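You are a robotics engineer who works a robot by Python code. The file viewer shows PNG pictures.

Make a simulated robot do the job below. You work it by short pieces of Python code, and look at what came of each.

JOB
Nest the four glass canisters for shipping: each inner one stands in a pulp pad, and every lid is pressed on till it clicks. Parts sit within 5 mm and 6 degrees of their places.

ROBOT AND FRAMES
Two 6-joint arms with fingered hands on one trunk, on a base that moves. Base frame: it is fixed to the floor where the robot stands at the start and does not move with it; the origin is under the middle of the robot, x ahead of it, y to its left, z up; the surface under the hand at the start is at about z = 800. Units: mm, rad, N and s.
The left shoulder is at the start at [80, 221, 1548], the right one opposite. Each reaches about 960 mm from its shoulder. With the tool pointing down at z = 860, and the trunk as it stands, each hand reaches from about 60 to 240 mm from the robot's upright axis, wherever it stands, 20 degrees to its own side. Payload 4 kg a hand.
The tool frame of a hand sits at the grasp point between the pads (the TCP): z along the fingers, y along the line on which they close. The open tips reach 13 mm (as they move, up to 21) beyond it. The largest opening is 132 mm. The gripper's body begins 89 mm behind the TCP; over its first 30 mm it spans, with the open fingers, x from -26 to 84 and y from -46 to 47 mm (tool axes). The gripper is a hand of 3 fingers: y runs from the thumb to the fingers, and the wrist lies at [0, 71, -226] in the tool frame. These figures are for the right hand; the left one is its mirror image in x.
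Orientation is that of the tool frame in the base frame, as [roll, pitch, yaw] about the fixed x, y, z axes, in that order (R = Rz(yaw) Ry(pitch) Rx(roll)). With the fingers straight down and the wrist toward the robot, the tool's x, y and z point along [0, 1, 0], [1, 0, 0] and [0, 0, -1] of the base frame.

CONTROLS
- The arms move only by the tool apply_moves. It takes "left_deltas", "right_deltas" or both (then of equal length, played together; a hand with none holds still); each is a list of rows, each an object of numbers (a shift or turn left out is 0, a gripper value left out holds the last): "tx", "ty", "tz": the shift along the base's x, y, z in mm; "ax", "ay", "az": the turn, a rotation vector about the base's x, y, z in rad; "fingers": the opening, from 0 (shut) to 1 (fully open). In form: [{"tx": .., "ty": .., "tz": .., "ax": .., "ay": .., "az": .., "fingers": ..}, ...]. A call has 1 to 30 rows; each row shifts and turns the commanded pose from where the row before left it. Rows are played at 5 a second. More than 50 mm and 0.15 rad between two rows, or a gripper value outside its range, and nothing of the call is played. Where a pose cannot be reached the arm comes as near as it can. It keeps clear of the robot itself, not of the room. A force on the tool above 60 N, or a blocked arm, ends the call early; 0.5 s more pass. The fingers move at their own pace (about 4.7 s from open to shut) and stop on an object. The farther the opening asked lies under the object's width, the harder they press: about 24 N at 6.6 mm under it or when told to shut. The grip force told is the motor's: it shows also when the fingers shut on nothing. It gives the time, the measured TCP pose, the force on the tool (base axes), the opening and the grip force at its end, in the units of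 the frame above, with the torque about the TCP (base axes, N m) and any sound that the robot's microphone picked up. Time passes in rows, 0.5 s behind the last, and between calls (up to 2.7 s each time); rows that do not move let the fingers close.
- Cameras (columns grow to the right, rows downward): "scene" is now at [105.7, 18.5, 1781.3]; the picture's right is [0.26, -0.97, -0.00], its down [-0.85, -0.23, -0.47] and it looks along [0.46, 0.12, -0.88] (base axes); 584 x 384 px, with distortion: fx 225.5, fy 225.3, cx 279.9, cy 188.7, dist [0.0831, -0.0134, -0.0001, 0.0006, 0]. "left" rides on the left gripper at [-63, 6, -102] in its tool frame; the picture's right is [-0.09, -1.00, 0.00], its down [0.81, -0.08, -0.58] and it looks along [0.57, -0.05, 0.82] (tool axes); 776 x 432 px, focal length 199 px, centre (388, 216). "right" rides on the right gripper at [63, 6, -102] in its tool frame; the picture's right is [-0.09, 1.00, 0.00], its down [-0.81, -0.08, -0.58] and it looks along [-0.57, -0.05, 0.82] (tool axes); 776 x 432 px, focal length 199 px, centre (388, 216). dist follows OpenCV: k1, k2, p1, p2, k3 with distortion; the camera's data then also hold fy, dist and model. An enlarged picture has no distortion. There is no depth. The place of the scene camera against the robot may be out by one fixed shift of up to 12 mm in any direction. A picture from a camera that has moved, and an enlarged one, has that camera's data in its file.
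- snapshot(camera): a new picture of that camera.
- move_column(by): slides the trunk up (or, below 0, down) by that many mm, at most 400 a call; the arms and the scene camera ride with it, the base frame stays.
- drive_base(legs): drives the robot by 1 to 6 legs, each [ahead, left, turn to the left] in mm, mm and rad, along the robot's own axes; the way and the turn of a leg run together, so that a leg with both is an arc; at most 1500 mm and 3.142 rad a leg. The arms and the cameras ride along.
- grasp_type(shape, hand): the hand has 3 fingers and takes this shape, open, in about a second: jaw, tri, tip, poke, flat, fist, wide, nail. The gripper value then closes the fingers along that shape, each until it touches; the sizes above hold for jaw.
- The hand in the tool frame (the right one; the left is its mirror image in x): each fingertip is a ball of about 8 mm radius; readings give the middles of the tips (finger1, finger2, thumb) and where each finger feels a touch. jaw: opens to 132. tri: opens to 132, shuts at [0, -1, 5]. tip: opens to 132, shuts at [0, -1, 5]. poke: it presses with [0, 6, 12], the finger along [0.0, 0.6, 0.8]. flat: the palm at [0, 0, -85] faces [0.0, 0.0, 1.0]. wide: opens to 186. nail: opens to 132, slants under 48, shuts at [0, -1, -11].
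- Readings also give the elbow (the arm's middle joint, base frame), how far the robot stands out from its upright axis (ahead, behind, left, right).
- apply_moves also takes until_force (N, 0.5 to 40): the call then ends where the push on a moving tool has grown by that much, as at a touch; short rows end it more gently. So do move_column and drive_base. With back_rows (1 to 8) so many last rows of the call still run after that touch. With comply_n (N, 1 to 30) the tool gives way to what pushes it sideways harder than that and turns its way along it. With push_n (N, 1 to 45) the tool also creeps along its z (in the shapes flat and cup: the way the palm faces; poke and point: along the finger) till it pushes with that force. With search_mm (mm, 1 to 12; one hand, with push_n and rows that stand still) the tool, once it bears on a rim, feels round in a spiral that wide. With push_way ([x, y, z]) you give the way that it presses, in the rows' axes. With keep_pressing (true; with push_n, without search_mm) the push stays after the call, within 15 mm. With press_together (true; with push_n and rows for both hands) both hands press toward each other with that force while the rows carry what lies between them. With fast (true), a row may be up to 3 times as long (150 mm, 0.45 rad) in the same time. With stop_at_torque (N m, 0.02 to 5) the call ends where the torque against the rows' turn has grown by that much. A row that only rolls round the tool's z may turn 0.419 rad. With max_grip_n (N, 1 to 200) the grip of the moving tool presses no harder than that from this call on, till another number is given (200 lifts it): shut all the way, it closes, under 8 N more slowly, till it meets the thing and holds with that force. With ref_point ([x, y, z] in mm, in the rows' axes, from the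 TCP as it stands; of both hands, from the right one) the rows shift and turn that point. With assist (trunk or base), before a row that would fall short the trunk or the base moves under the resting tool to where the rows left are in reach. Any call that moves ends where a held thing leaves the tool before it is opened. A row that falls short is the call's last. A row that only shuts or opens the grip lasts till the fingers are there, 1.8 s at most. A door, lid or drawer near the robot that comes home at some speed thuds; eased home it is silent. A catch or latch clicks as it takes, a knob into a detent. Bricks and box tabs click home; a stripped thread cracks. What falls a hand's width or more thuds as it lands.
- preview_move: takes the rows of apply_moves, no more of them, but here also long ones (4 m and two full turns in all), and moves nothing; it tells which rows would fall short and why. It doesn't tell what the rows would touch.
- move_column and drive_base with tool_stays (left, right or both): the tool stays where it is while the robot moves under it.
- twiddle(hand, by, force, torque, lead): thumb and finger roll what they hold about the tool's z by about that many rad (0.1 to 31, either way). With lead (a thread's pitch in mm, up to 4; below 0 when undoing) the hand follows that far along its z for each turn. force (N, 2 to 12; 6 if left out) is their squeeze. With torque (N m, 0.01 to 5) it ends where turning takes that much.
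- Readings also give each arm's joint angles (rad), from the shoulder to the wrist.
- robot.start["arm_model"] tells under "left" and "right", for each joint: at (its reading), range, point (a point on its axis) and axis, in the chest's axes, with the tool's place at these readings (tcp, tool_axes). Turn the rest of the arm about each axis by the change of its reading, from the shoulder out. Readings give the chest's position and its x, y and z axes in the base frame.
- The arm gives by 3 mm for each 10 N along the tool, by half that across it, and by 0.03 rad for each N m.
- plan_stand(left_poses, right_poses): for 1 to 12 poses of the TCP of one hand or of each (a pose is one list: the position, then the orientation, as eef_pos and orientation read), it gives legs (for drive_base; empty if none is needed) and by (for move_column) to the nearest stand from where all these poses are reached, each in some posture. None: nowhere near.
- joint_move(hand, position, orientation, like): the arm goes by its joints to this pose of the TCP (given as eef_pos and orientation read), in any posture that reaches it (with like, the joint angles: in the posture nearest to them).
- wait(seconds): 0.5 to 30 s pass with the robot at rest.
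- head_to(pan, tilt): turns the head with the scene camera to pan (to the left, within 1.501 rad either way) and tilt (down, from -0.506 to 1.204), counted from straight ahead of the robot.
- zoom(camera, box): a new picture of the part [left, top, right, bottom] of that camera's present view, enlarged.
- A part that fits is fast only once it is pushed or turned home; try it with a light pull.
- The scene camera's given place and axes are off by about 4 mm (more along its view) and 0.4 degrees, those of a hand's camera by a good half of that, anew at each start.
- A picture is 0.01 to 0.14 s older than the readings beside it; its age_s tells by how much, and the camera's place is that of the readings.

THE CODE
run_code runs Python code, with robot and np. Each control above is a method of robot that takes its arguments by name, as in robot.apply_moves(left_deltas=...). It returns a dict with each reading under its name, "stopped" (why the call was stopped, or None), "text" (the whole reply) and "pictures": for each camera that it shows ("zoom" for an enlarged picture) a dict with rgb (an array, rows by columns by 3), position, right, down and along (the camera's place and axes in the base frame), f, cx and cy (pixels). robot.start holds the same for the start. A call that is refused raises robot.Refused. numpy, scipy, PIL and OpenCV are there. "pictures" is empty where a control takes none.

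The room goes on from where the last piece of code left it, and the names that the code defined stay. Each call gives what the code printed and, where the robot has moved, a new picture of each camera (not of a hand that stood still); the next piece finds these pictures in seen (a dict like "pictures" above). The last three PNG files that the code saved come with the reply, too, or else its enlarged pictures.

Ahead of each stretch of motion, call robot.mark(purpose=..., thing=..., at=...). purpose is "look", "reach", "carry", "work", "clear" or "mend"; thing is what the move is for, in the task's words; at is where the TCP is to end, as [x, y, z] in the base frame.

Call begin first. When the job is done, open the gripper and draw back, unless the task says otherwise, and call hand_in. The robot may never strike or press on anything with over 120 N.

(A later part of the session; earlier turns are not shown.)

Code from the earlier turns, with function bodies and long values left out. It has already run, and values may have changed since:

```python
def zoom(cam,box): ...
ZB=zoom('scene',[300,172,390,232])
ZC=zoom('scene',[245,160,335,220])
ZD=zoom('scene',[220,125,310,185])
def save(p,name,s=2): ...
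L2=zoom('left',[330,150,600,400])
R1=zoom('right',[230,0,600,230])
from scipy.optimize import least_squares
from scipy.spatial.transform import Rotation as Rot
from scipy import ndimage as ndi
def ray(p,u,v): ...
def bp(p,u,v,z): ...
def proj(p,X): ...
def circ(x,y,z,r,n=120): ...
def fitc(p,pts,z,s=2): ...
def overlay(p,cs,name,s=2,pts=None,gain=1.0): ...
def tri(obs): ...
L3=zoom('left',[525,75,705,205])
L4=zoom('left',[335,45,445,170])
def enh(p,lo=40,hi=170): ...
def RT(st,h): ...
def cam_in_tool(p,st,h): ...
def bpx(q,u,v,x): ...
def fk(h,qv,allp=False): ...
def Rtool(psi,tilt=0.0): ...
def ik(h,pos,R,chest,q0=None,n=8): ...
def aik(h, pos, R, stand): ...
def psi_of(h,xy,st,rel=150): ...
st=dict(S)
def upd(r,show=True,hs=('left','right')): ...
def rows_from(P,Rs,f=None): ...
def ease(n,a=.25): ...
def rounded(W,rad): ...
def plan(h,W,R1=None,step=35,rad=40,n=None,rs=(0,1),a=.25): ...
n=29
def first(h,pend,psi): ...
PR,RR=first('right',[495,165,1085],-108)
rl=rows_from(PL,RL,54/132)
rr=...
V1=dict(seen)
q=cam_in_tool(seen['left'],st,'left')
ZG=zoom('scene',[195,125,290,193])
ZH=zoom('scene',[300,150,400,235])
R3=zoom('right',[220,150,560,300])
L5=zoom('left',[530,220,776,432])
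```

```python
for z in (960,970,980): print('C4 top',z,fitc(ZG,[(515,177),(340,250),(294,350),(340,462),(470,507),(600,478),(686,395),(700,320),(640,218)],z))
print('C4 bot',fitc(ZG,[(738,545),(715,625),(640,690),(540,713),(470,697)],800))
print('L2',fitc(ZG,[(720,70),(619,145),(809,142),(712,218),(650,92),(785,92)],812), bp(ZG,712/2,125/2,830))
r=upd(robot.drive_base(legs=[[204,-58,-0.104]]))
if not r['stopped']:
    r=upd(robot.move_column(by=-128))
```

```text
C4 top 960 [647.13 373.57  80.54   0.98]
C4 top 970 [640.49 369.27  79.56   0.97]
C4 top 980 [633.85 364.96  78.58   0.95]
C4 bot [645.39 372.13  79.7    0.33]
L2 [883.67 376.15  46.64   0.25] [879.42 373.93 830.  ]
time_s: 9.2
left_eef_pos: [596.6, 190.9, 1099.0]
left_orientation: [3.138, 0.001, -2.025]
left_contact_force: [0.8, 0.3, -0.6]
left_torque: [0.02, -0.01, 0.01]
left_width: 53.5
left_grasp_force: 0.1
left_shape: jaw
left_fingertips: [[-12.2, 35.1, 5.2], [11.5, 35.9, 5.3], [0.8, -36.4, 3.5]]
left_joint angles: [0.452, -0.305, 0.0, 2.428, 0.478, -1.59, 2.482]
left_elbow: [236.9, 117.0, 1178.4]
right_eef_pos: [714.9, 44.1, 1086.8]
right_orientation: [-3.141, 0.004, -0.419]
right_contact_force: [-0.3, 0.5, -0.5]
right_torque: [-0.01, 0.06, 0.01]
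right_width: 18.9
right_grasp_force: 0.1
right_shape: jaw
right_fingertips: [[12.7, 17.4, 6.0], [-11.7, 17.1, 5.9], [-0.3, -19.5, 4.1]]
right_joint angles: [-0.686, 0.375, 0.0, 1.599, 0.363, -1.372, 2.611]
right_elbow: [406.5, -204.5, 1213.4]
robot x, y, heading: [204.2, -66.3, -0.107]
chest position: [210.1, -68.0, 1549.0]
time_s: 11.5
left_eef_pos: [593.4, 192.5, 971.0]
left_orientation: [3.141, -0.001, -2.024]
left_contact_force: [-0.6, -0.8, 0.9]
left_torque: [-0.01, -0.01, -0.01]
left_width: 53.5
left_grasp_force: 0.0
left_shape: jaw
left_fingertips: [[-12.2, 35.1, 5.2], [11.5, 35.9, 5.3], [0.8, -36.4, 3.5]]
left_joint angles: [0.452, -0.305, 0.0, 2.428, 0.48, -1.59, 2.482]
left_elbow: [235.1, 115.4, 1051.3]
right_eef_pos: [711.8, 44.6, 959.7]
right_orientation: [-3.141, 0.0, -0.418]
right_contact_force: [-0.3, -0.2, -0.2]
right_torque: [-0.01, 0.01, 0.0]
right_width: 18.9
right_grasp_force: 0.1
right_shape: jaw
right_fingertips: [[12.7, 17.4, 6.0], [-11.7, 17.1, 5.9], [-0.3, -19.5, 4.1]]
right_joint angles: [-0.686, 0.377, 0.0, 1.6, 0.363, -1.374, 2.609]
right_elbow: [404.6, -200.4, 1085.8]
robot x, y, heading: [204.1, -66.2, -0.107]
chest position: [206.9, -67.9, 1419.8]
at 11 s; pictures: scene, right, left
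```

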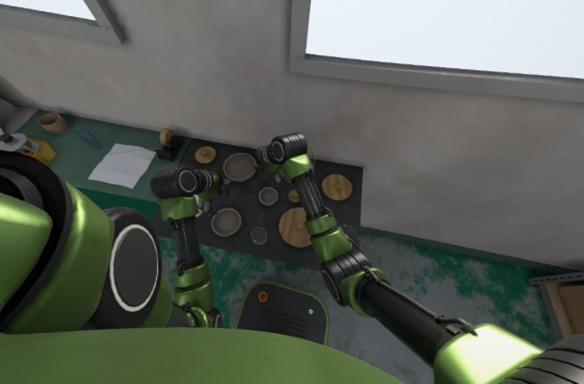

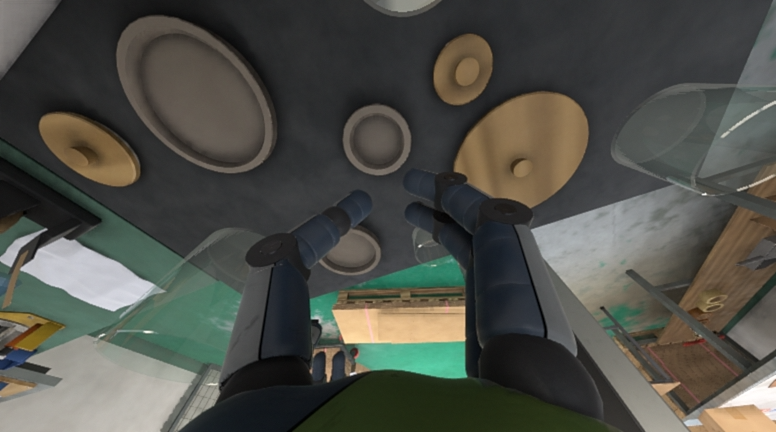

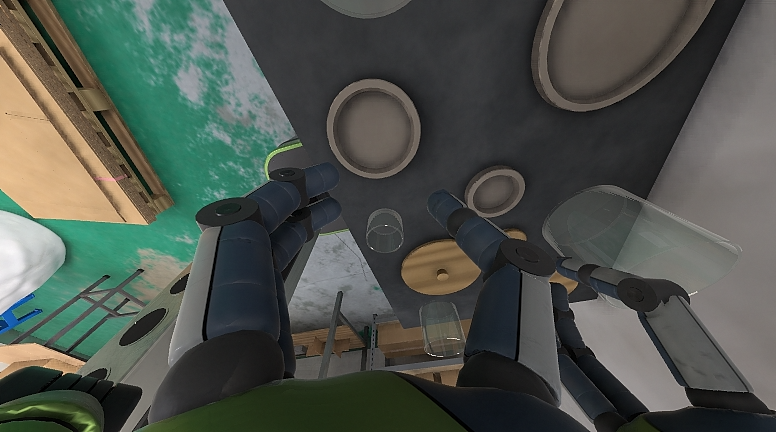

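```python
CAM=dict(seen)
def projfull(p,X):
    if 'dist' in p:
        X=np.atleast_2d(X)-p['position']; w=X@p['along']; a=(X@p['right'])/w; b=(X@p['down'])/w; r2=a*a+b*b; k=1+p['dist'][0]*r2+p['dist'][1]*r2*r2
        return np.stack([p['cx']+p['f']*a*k,p['cy']+p['f']*b*k],1)
    return proj(p,X)
def look(cam,x,y,r,z0,z1=None,m=6):
    p=robot.snapshot(camera=cam)['pictures'][cam]; H,W=p['rgb'].shape[:2]
    U=projfull(p,np.r_[circ(x,y,z0,r+m),circ(x,y,z1 or z0,r+m)])
    b=[max(0,U[:,0].min()),max(0,U[:,1].min()),min(W,U[:,0].max()),min(H,U[:,1].max())]
    return zoom(cam,[int(round(v)) for v in b])
def chan(p,mode):
    a=p['rgb'].astype(float)
    return a[...,0]-a[...,2] if mode=='warm' else (a[...,0] if mode=='red' else a.mean(2))
def edges(p,c,w=3,mode='red',sign=-1,arc=None,n=120,sm=1.0,thr=.3):
    g=ndi.gaussian_filter(chan(p,mode),sm); x,y,z,r=c; H,W=g.shape
    t=np.linspace(0,2*np.pi,n,endpoint=False)
    if arc is not None:
        a0=np.arctan2(y-p['position'][1],x-p['position'][0]); dd=np.abs((t-a0+np.pi)%(2*np.pi)-np.pi); t=t[(dd>=np.radians(arc[0]))&(dd<=np.radians(arc[1]))]
    ds=np.linspace(-w,w,int(20*w)+1); out=[];sc=[]
    for a in t:
        U=proj(p,np.stack([x+(r+ds)*np.cos(a),y+(r+ds)*np.sin(a),z+0*ds],1))
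        if U.min()<2 or U[:,0].max()>W-2 or U[:,1].max()>H-2: continue
        v=ndi.map_coordinates(g,[U[:,1]-.5,U[:,0]-.5],order=1); d=ndi.gaussian_filter1d(np.gradient(v),2)/np.linalg.norm(U[1]-U[0]); d=np.abs(d) if sign==0 else d*sign
        i=d.argmax()
        if 1<i<len(ds)-2: out.append(U[i]);sc.append(d[i])
    out=np.array(out);sc=np.array(sc)
    return out[sc>thr*np.median(sc)] if len(sc) else out
def fitm(obs,c,free='xyr'):
    idx=['xyzr'.index(k) for k in free]; c=np.array(c,float)
    def f(v):
        q=c.copy();q[idx]=v;o=[]
        for p,U in obs:
            D=p['along']+np.outer((U[:,0]-p['cx'])/p['f'],p['right'])+np.outer((U[:,1]-p['cy'])/p['f'],p['down'])
            P=p['position']+D*((q[2]-p['position'][2])/D[:,2])[:,None]; o.append(np.hypot(P[:,0]-q[0],P[:,1]-q[1])-q[3])
        return np.concatenate(o)
    r=least_squares(f,c[idx],loss='soft_l1',f_scale=.3); r=least_squares(f,r.x,loss='cauchy',f_scale=.25); c[idx]=r.x
    return c,np.median(np.abs(r.fun))
def auto(ps,c,free='xyr',ws=(5,2,1.2),**k):
    ps=ps if isinstance(ps,list) else [ps]
    for w in ws: c,e=fitm([(p,edges(p,c,w=w,**k)) for p in ps],c,free)
    return np.r_[c,e]
G={}
for name,c in dict(P1=(718,54,815,41.3),P2=(582,196,815,58),P3=(844,206,815,74.7),L1=(735,-57,812,29.6),L2=(884,376,812,46.5),L4=(607,-89,812,80)).items():
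    for cam in('scene','right','left'):
        try:
            p=look(cam,c[0],c[1],c[3],800,830); G[name,cam]=p
            print(name,cam,auto(p,c,arc=(0,115)))
        except Exception as e: print(name,cam,'-')
save(G['L2','right'],'a.png');save(G['L1','right'],'b.png');save(enh(G['P1','right'],30,150),'c.png')
```

```text
P1 scene [716.96  53.44 815.    41.15   0.06]
P1 right [716.43  56.24 815.    41.01   0.05]
P1 left [720.21  50.71 815.    40.09   0.28]
P2 scene [580.63 194.38 815.    57.84   0.06]
P2 right [580.31 198.21 815.    57.49   0.09]
P2 left [580.69 195.53 815.    60.02   0.32]
P3 scene [842.88 204.82 815.    74.47   0.09]
P3 right [841.38 205.1  815.    73.91   0.09]
P3 left [848.1  195.82 815.    68.65   0.15]
L1 scene [735.23 -57.93 812.    28.97   0.07]
L1 right [733.09 -55.42 812.    29.06   0.01]
L1 left [733.98 -58.31 812.    28.83   0.42]
L2 scene [882.16 375.46 812.    46.02   0.07]
L2 right [880.78 375.16 812.    45.63   0.18]
L2 left -
L4 scene [606.53 -90.42 812.    79.96   0.07]
L4 right [603.15 -87.15 812.    80.83   0.09]
L4 left [600.03 -81.36 812.    79.45   0.12]
at 11 s; pictures: a.png, b.png, c.png
```

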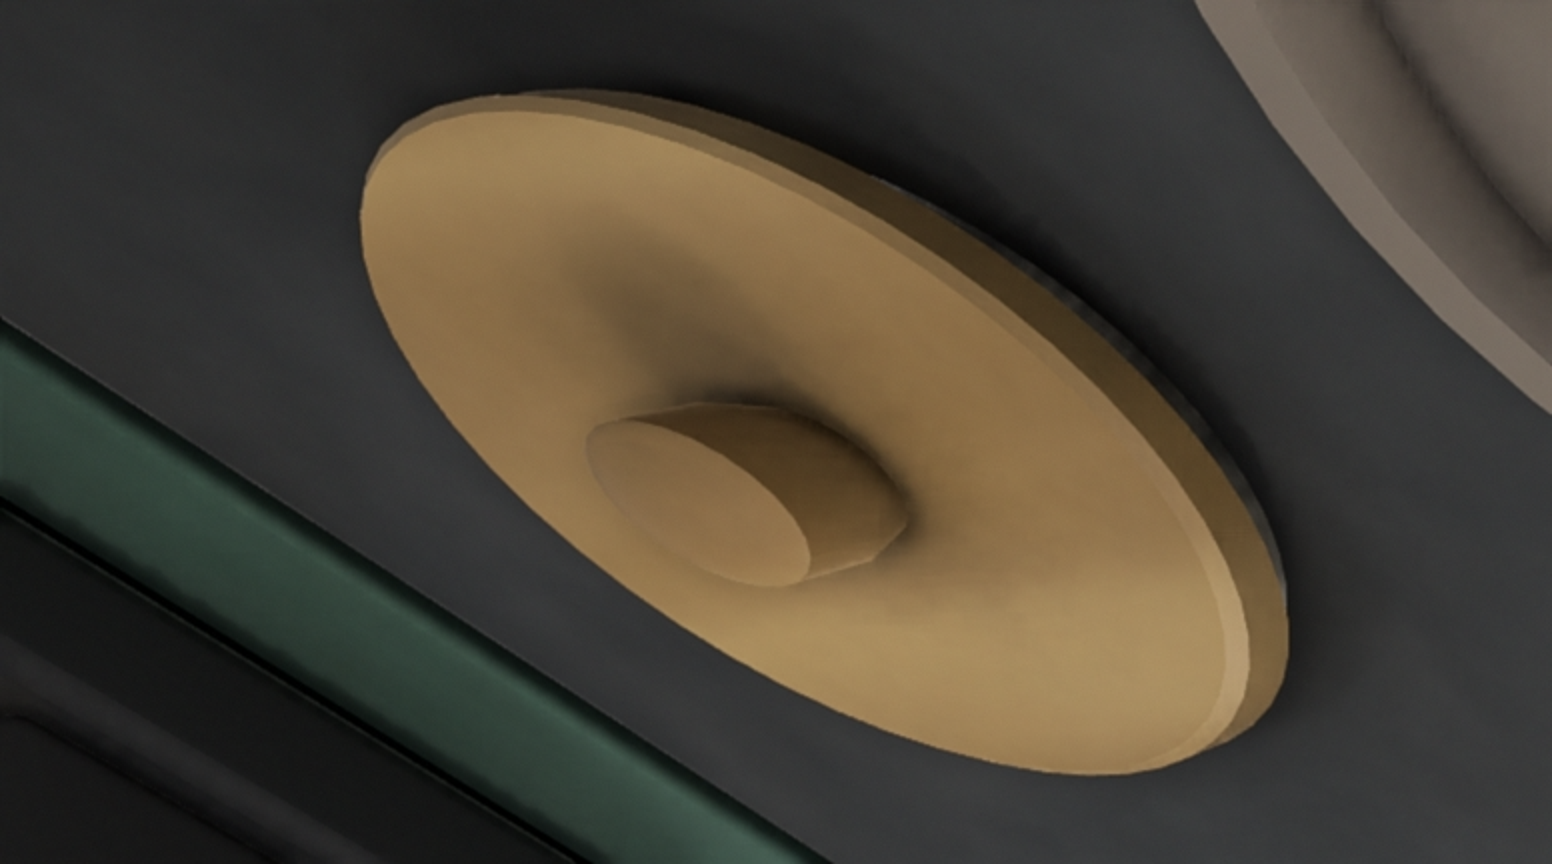

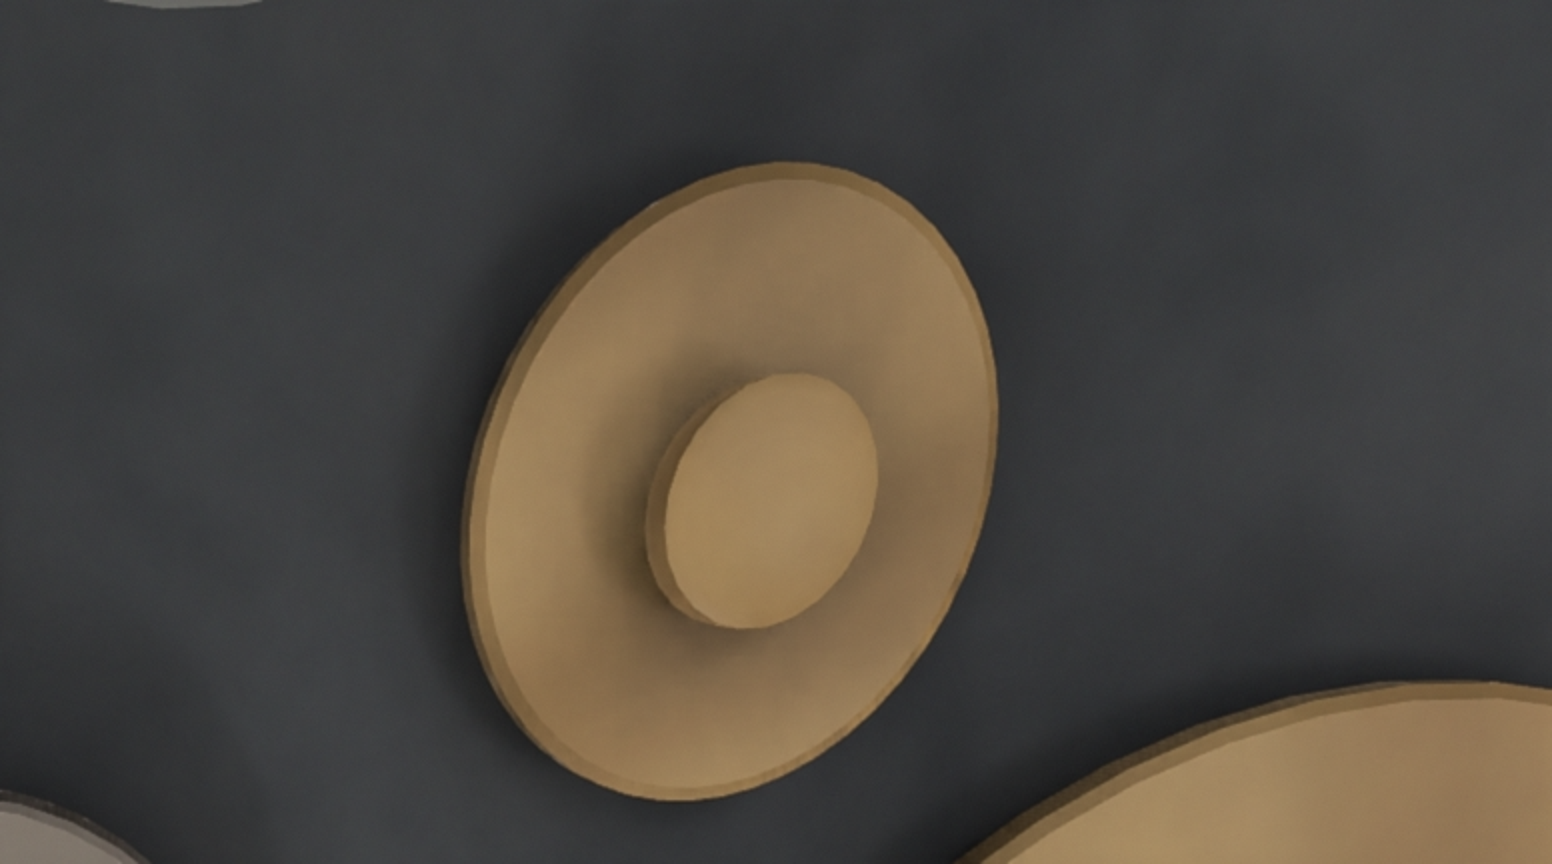

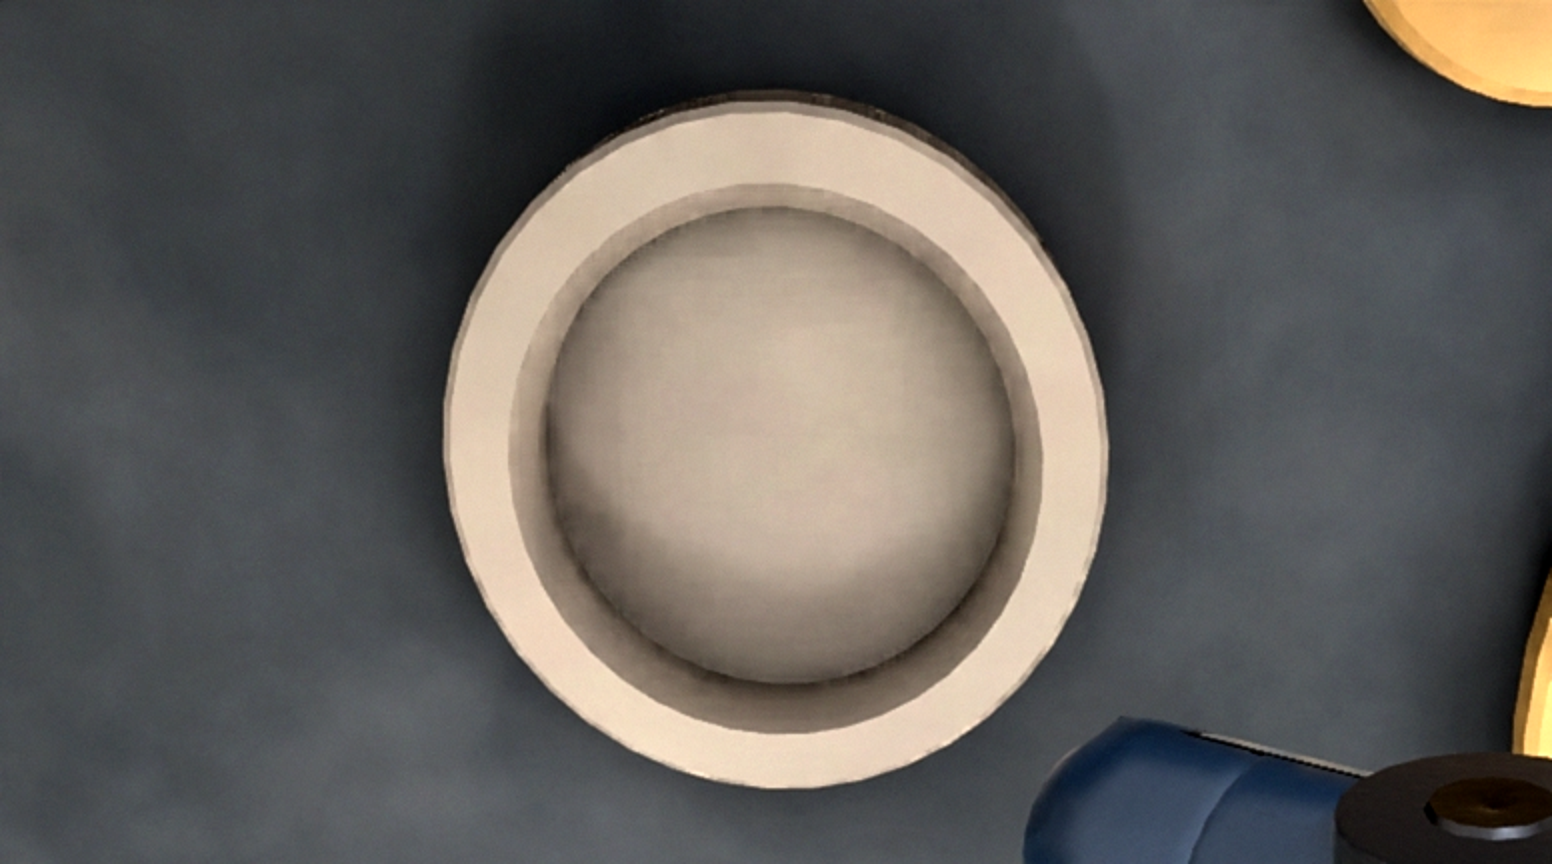

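```python
MODEL=[(717,54,815,41.2),(581,195,815,57.9),(843,205,815,74.6),(735,-57,812,29.2),(882,375.5,812,46),(606.5,-90,812,80),(544,56,842,29.3),(544,56,800,29.3),(566,-247,885,46),(566,-247,800,46),(856,-53,926,62.8),(856,-53,800,62.8),(644,371,965,79.7),(644,371,800,79.7)]
overlay(CAM['left'],MODEL,'a.png',gain=1.5); overlay(CAM['right'],MODEL,'b.png',gain=1.5)
overlay(G['P2','left'],[(581,195,815,57.9),(580.69,195.53,815,60.02)],'c.png',gain=1.5)
```

```text
at 11 s; pictures: a.png, b.png, c.png
```

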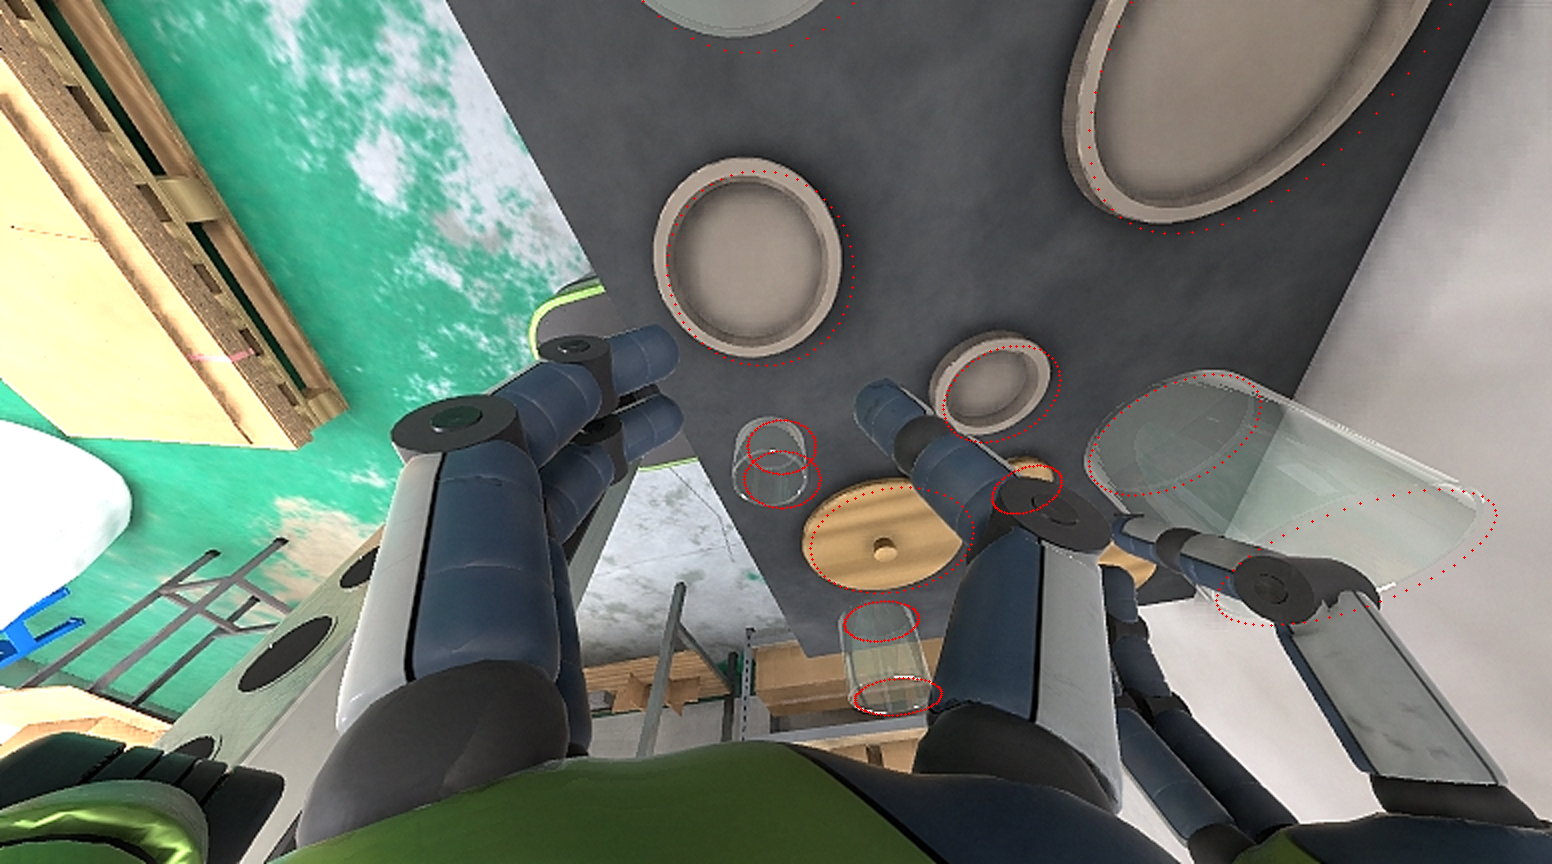

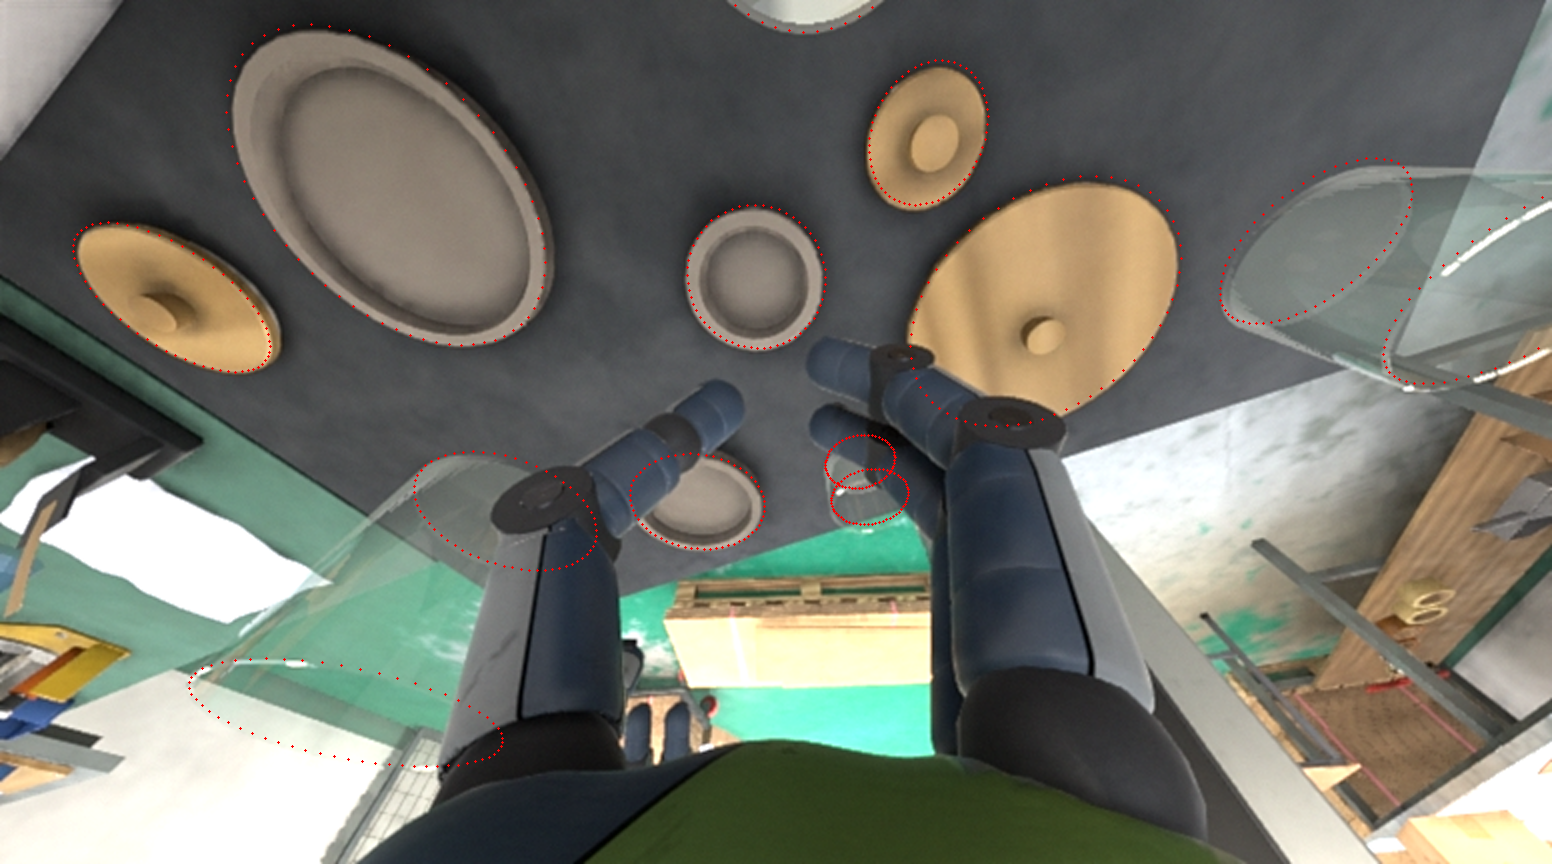

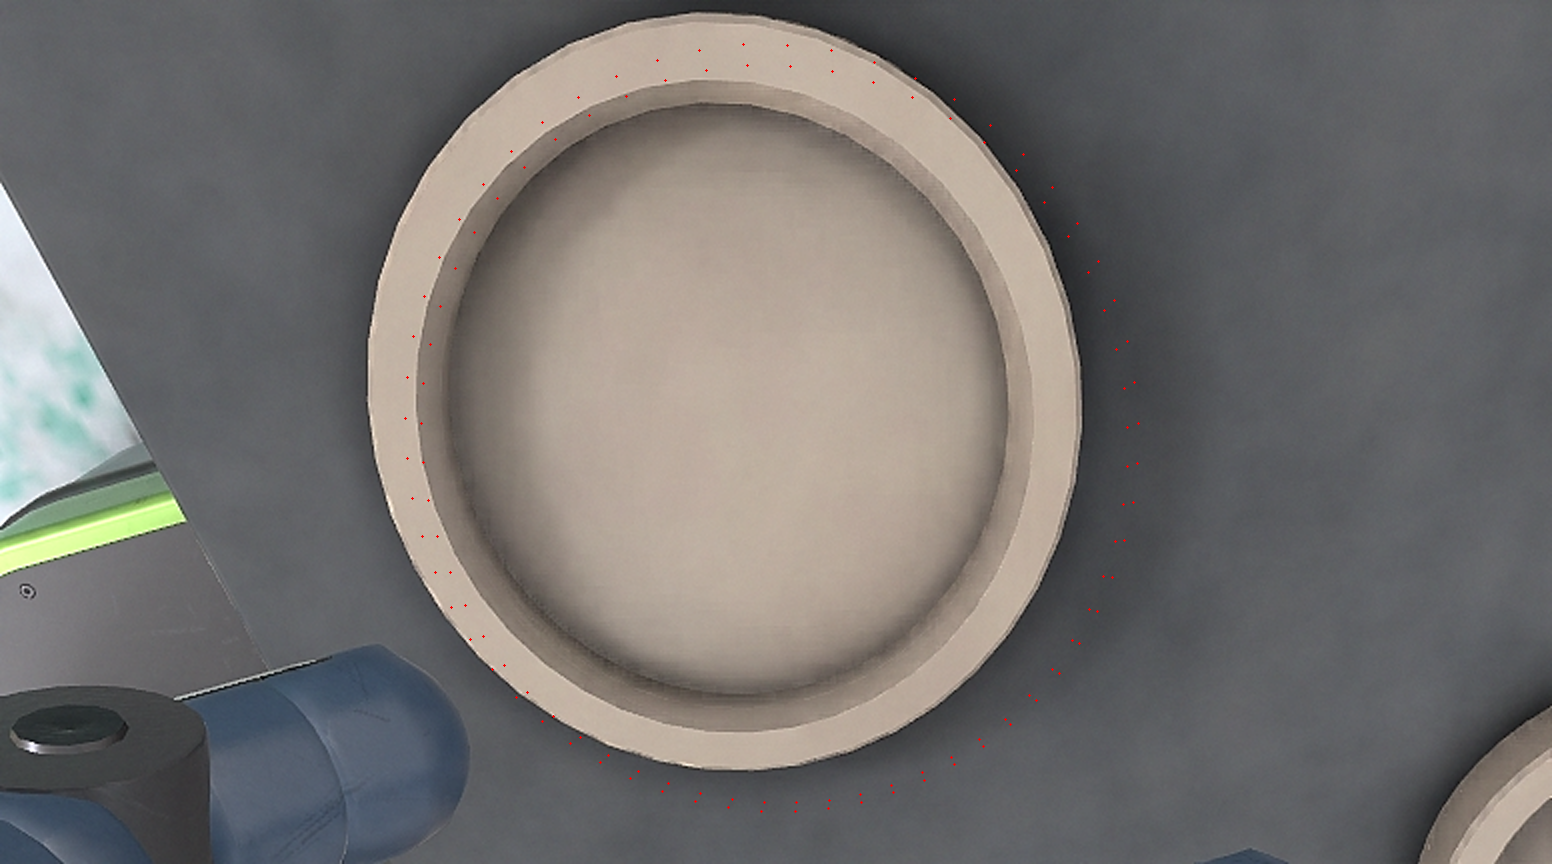

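```python
CIR=dict(P1=(717,54,814,41.2),P2=(581,195,814,57.9),P3=(843,205,814,74.6),L1=(735,-57,812,29.2),L2=(882,375.5,812,46),L3=(806,-225,812,63),L4=(606.5,-90,812,80))
OB=[]
def addob(name,p,cam,stand,off=(0,0),arc=(0,100),ws=(5,2.5,1.5)):
    c=np.array(CIR[name],float); c[:2]+=off
    a=auto(p,c,free='xy',arc=arc,ws=ws); a=auto(p,a[:4],arc=arc,ws=ws[1:]); U=edges(p,a[:4],w=ws[-1],arc=arc)
    P=np.array([bp(p,u,v,a[2]) for u,v in U]); ok=np.abs(np.hypot(P[:,0]-a[0],P[:,1]-a[1])-a[3])<.6
    OB.append((name,p,cam,stand,U[ok])); print(name,cam,stand,a,ok.sum(),len(ok))
for nm,p in(('P1',ZC),('P2',ZC),('P3',ZD),('L1',ZC),('L4',ZB),('L2',ZG),('L3',ZH)): addob(nm,p,'scene',0)
for nm,p in(('P2',L3),('P3',L4),('L2',L2)): addob(nm,p,'left',0,(2,1))
for nm,p in(('L3',R1),('P2',V1['right'])): addob(nm,p,'right',0)
for nm in('P1','P2','P3','L1','L2'): addob(nm,G[nm,'scene'],'scene',1)
G['L3','scene']=look('scene',806,-225,63,812); addob('L3',G['L3','scene'],'scene',1)
for nm in('P1','P2','P3','L1','L2','L4'): addob(nm,G[nm,'right'],'right',1,(-1.5,2))
for nm in('P1','P2','P3','L4'): addob(nm,G[nm,'left'],'left',1,(-5.5,8.5))
```

```text
P1 scene 0 [718.19  54.43 814.    41.1    0.08] 67 67
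P2 scene 0 [581.69 195.68 814.    57.71   0.09] 67 67
P3 scene 0 [844.54 205.79 814.    74.55   0.11] 47 47
L1 scene 0 [735.79 -57.25 812.    29.01   0.1 ] 67 67
L4 scene 0 [607.26 -89.52 812.    79.81   0.08] 67 67
L2 scene 0 [883.39 376.32 812.    45.9    0.11] 67 67
L3 scene 0 [ 807.75 -225.77  812.     62.85    0.15] 63 66
P2 left 0 [583.41 197.25 814.    57.9    0.07] 67 67
P3 left 0 [845.92 206.74 814.    74.85   0.08] 67 67
L2 left 0 [885.37 378.28 812.    45.88   0.17] 58 65
L3 right 0 [ 806.88 -224.94  812.     62.95    0.1 ] 55 55
P2 right 0 [579.65 197.55 814.    57.76   0.14] 65 67
P1 scene 1 [717.5   53.57 814.    41.16   0.06] 67 67
P2 scene 1 [581.02 194.74 814.    57.86   0.06] 60 61
P3 scene 1 [843.66 205.19 814.    74.45   0.07] 63 66
L1 scene 1 [735.49 -57.7  812.    28.65   0.03] 33 33
L2 scene 1 [882.21 375.49 812.    45.98   0.05] 66 66
L3 scene 1 [ 806.84 -226.03  812.     62.86    0.06] 66 67
P1 right 1 [716.21  56.4  814.    41.19   0.05] 66 66
P2 right 1 [579.39 199.07 814.    57.58   0.08] 53 55
P3 right 1 [841.65 205.94 814.    74.19   0.1 ] 67 67
L1 right 1 [733.08 -55.41 812.    29.06   0.01] 67 67
L2 right 1 [880.75 375.52 812.    45.38   0.13] 65 67
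L4 right 1 [603.12 -87.19 812.    80.79   0.06] 43 43
P1 left 1 [710.84  63.06 814.    40.96   0.02] 55 56
P2 left 1 [575.64 203.63 814.    57.81   0.1 ] 66 66
P3 left 1 [835.67 213.32 814.    74.48   0.08] 33 33
L4 left 1 [599.74 -81.68 812.    79.07   0.08] 59 59
at 11 s; pictures: 066_zoom.png
```

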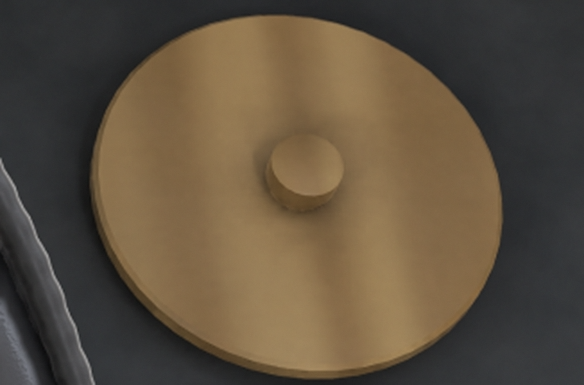

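```python
def corr(p,e,od=None):
    q=dict(p); M=np.array([p['right'],p['down'],p['along']]).T
    q['position']=p['position']+M@e[:3]; M=M@Rot.from_rotvec(e[3:]/1000).as_matrix()
    if od is not None:
        Rz=Rot.from_rotvec([0,0,od[2]/1000]).as_matrix(); q['position']=Rz@q['position']+[od[0],od[1],0]; M=Rz@M
    q['right'],q['down'],q['along']=M.T; return q
def cres(p,U,q):
    D=p['along']+np.outer((U[:,0]-p['cx'])/p['f'],p['right'])+np.outer((U[:,1]-p['cy'])/p['f'],p['down'])
    P=p['position']+D*((q[2]-p['position'][2])/D[:,2])[:,None]; return np.hypot(P[:,0]-q[0],P[:,1]-q[1])-q[3]
names=list(CIR); cams=['scene','left','right']; TIPS=[]
def unpack(x): return {c:x[6*i:6*i+6] for i,c in enumerate(cams)},x[18:21],{nm:x[21+4*i:25+4*i] for i,nm in enumerate(names)}
def bres(x):
    E,od,C=unpack(x); o=[]
    for nm,p,cam,sd,U in OB: o.append(cres(corr(p,E[cam],od if sd==0 else None),U,C[nm])/np.sqrt(len(U))/.25)
    o+=[E['scene']/[7,7,9,7,7,7],E['left']/[2.5,2.5,3,4,4,4],E['right']/[2.5,2.5,3,4,4,4],od/[3,3,5]]
    o.append(np.diff([C[k][2] for k in('P1','P2','P3')])*5); o.append(np.diff([C[k][2] for k in('L1','L2','L3','L4')])*5)
    for p,cam,X,U in TIPS:
        q=corr(p,E[cam]); o.append(np.array([np.linalg.norm(np.cross(X-q['position'],ray(q,u,v)))-8 for u,v in U])/.7)
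    return np.concatenate(o)
def bundle():
    global E,OD,CC
    r=least_squares(bres,np.r_[np.zeros(21),np.ravel([CIR[k] for k in names])]); E,OD,CC=unpack(r.x)
    print(r.cost,E,OD,sep='\n'); [print(k,v) for k,v in CC.items()]
    print([(nm,cam,sd,round(float(np.sqrt(np.mean(cres(corr(p,E[cam],OD if sd==0 else None),U,CC[nm])**2))),2)) for nm,p,cam,sd,U in OB])
bundle()
def tips(h):
    R,t=RT(st,h); return np.array(st[h+'_fingertips'])@R.T+t
def ball(p,X,r=8):
    d=X-p['position']; d/=np.linalg.norm(d); a=np.cross(d,[0,0,1.]);a/=np.linalg.norm(a);b=np.cross(d,a);t=np.linspace(0,6.283,40)
    return X+r*(np.outer(np.cos(t),a)+np.outer(np.sin(t),b))
TR=zoom('right',[310,155,470,245]); TL=zoom('left',[290,150,480,245])
for p,h,f in((TR,'right','a.png'),(TL,'left','b.png')):
    q=corr(p,E[h]); overlay(q,[ball(q,X) for X in tips(h)],f,gain=1.6)
```

```text
11.84595873971916
{'scene': array([-6.27,  1.87, -4.15, -0.96,  2.54, -0.02]), 'left': array([2.9 , 1.45, 1.34, 0.13, 2.71, 0.89]), 'right': array([ 0.84,  0.86,  2.19,  3.77, -2.29, -5.13])}
[-1.27  0.73  0.22]
P1 [715.05  57.49 810.96  41.36]
P2 [577.92 199.76 810.99  58.14]
P3 [841.67 209.39 810.98  74.99]
L1 [732.49 -54.81 809.62  29.14]
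L2 [880.34 380.5  809.62  45.99]
L3 [ 804.85 -224.26  809.65   63.12]
L4 [603.01 -87.14 809.68  80.26]
[('P1', 'scene', 0, 0.15), ('P2', 'scene', 0, 0.33), ('P3', 'scene', 0, 0.2), ('L1', 'scene', 0, 0.17), ('L4', 'scene', 0, 0.13), ('L2', 'scene', 0, 0.19), ('L3', 'scene', 0, 0.25), ('P2', 'left', 0, 0.11), ('P3', 'left', 0, 0.14), ('L2', 'left', 0, 0.24), ('L3', 'right', 0, 0.16), ('P2', 'right', 0, 0.33), ('P1', 'scene', 1, 0.14), ('P2', 'scene', 1, 0.18), ('P3', 'scene', 1, 0.22), ('L1', 'scene', 1, 0.11), ('L2', 'scene', 1, 0.14), ('L3', 'scene', 1, 0.16), ('P1', 'right', 1, 0.09), ('P2', 'right', 1, 0.23), ('P3', 'right', 1, 0.24), ('L1', 'right', 1, 0.05), ('L2', 'right', 1, 0.21), ('L4', 'right', 1, 0.14), ('P1', 'left', 1, 0.13), ('P2', 'left', 1, 0.18), ('P3', 'left', 1, 0.12), ('L4', 'left', 1, 0.25)]
at 11 s; pictures: a.png, b.png
```

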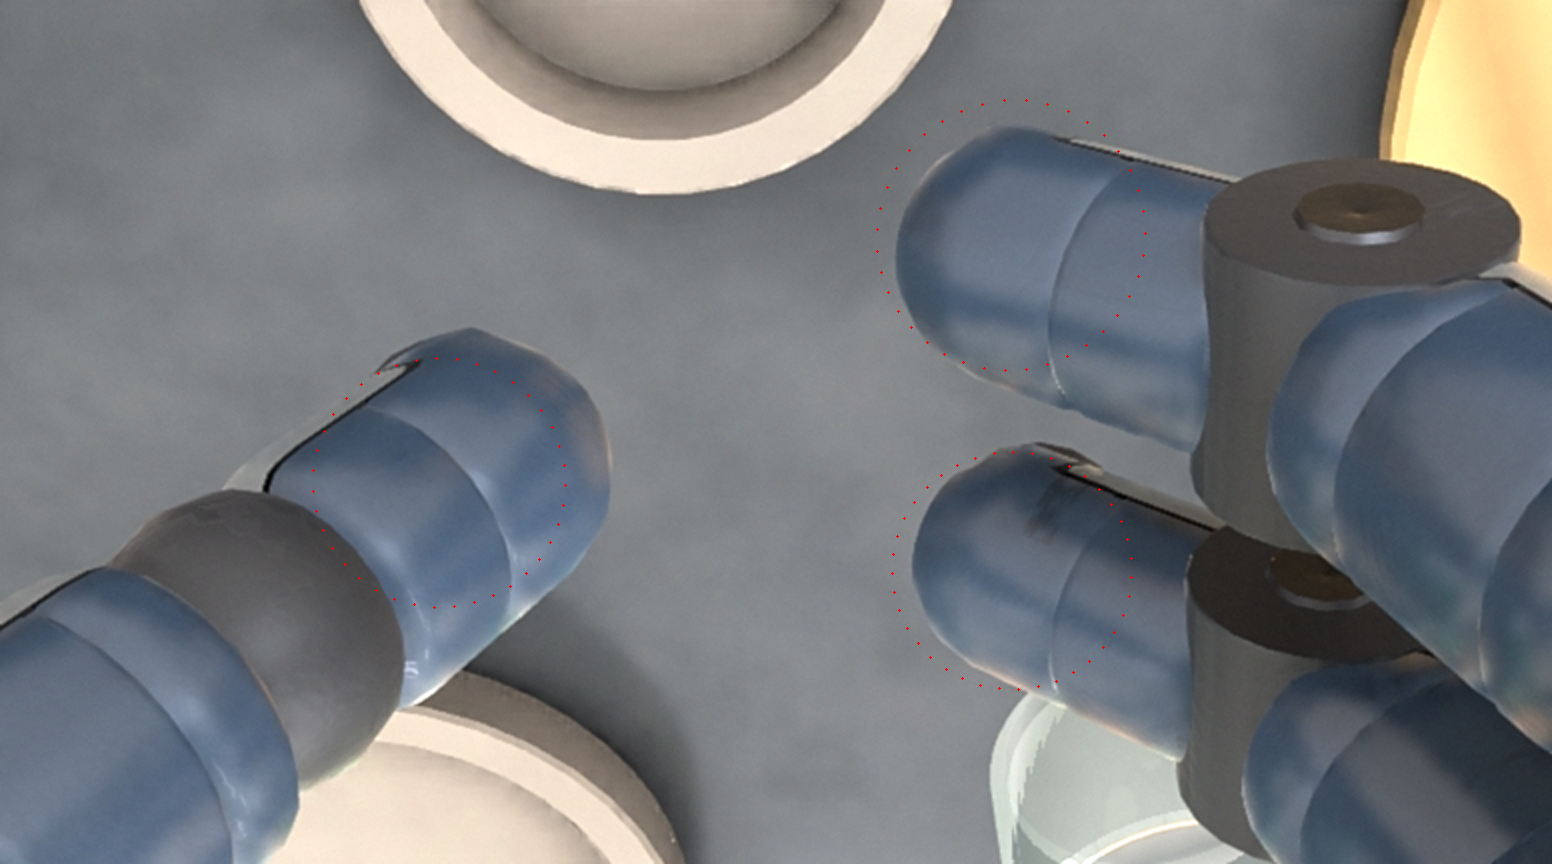

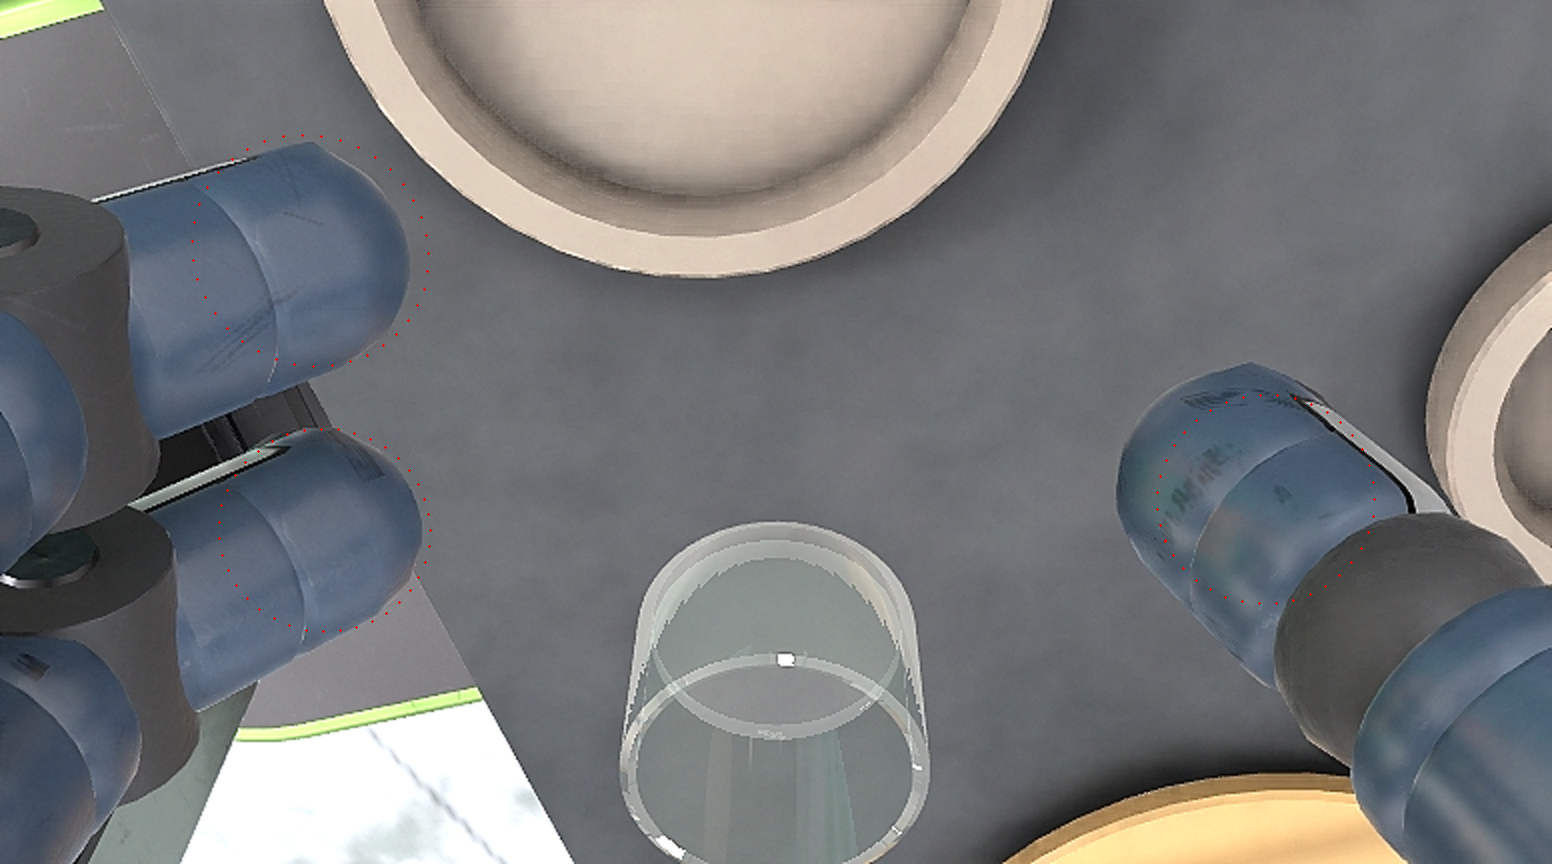

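```python
robot.mark(purpose='reach',thing='small pulp pad',at=[715,57,825])
r=upd(robot.grasp_type(shape='flat',hand='right'),hs=['right'])
```

```text
time_s: 12.4
right_eef_pos: [712.4, 44.9, 958.4]
right_orientation: [-3.141, 0.002, -0.418]
right_contact_force: [0.1, 0.6, 0.6]
right_torque: [0.01, -0.04, -0.01]
right_width: 0.3
right_grasp_force: 0.1
right_shape: flat
right_fingertips: [[12.2, 23.0, 16.0], [-11.8, 23.3, 16.4], [0.8, 22.3, 1.1]]
right_joint angles: [-0.686, 0.375, 0.0, 1.599, 0.363, -1.374, 2.609]
right_elbow: [404.6, -200.4, 1085.8]
robot x, y, heading: [204.0, -66.2, -0.107]
chest position: [207.1, -67.9, 1419.8]
at 12 s; pictures: scene, right
```

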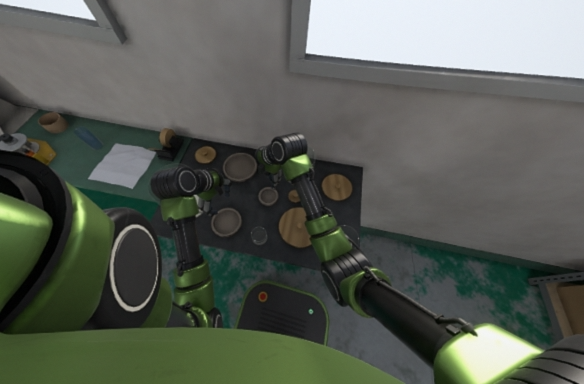

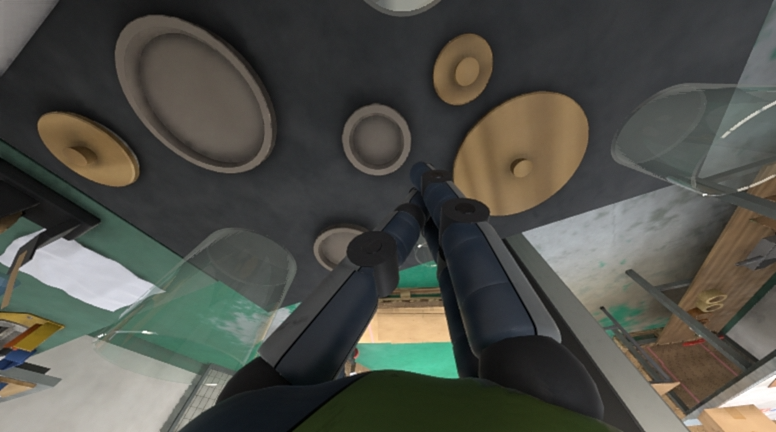

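```python
def Rt(psi,tx=0,ty=0):
    return Rtool(psi)@Rot.from_rotvec(np.radians([tx,ty,0])).as_matrix()
def go(h,W,R1=None,f=None,show=True,check=True,kw={},**k):
    P,Rs=plan(h,W,R1,**k); rows=rows_from(P,Rs,None if f is None else np.array(f)/132)
    if check:
        t=robot.preview_move(**{h+'_deltas':rows})['text']
        if 'short' in t: print(t); raise RuntimeError('short')
    return upd(robot.apply_moves(**{h+'_deltas':rows},**kw),show,hs=[h])
def meas(cam,c,free='xyr',zr=None,**k):
    p=corr(look(cam,c[0],c[1],c[3]+4,c[2],zr),E[cam]); k.setdefault('arc',(0,105)); return auto(p,c,free,**k),p
R=Rt(-114,-5); print(R@[0,0,-100],R@[0,21,0],R[:,1])
r=upd(robot.grasp_type(shape='jaw',hand='right'),False)
r=go('right',[[715,57.5,835]],R,f=18,n=20)
a,p=meas('right',CC['P1'],free='xyz',arc=(0,180)); print(a)
overlay(p,[a[:4]]+[ball(p,X) for X in tips('right')],'a.png',gain=1.5); print(tips('right'))
```

```text
[ 3.54  7.96 99.62] [ -8.51 -19.11   1.83] [-0.41 -0.91  0.09]
time_s: 19.6
right_eef_pos: [714.9, 57.4, 835.8]
right_orientation: [3.057, -0.005, -0.417]
right_contact_force: [0.0, 0.5, 0.0]
right_torque: [0.0, 0.0, 0.03]
right_width: 17.0
right_grasp_force: 0.1
right_shape: jaw
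right_fingertips: [[12.0, 17.4, 5.4], [-12.4, 17.5, 5.2], [-0.1, -17.6, 3.9]]
right_joint angles: [-0.724, 0.41, 0.0, 1.203, 0.333, -1.087, 2.529]
right_elbow: [411.5, -191.0, 1091.2]
right joints allow a turn about the tool's z of: [0.349, -1.571]
robot x, y, heading: [204.1, -66.2, -0.107]
chest position: [207.1, -67.7, 1419.8]
[714.63  57.28 811.34  41.36   0.08]
[[718.68  36.26 831.95]
 [696.34  46.07 832.04]
 [721.8   73.16 830.43]]
at 20 s; pictures: scene, right, a.png
```

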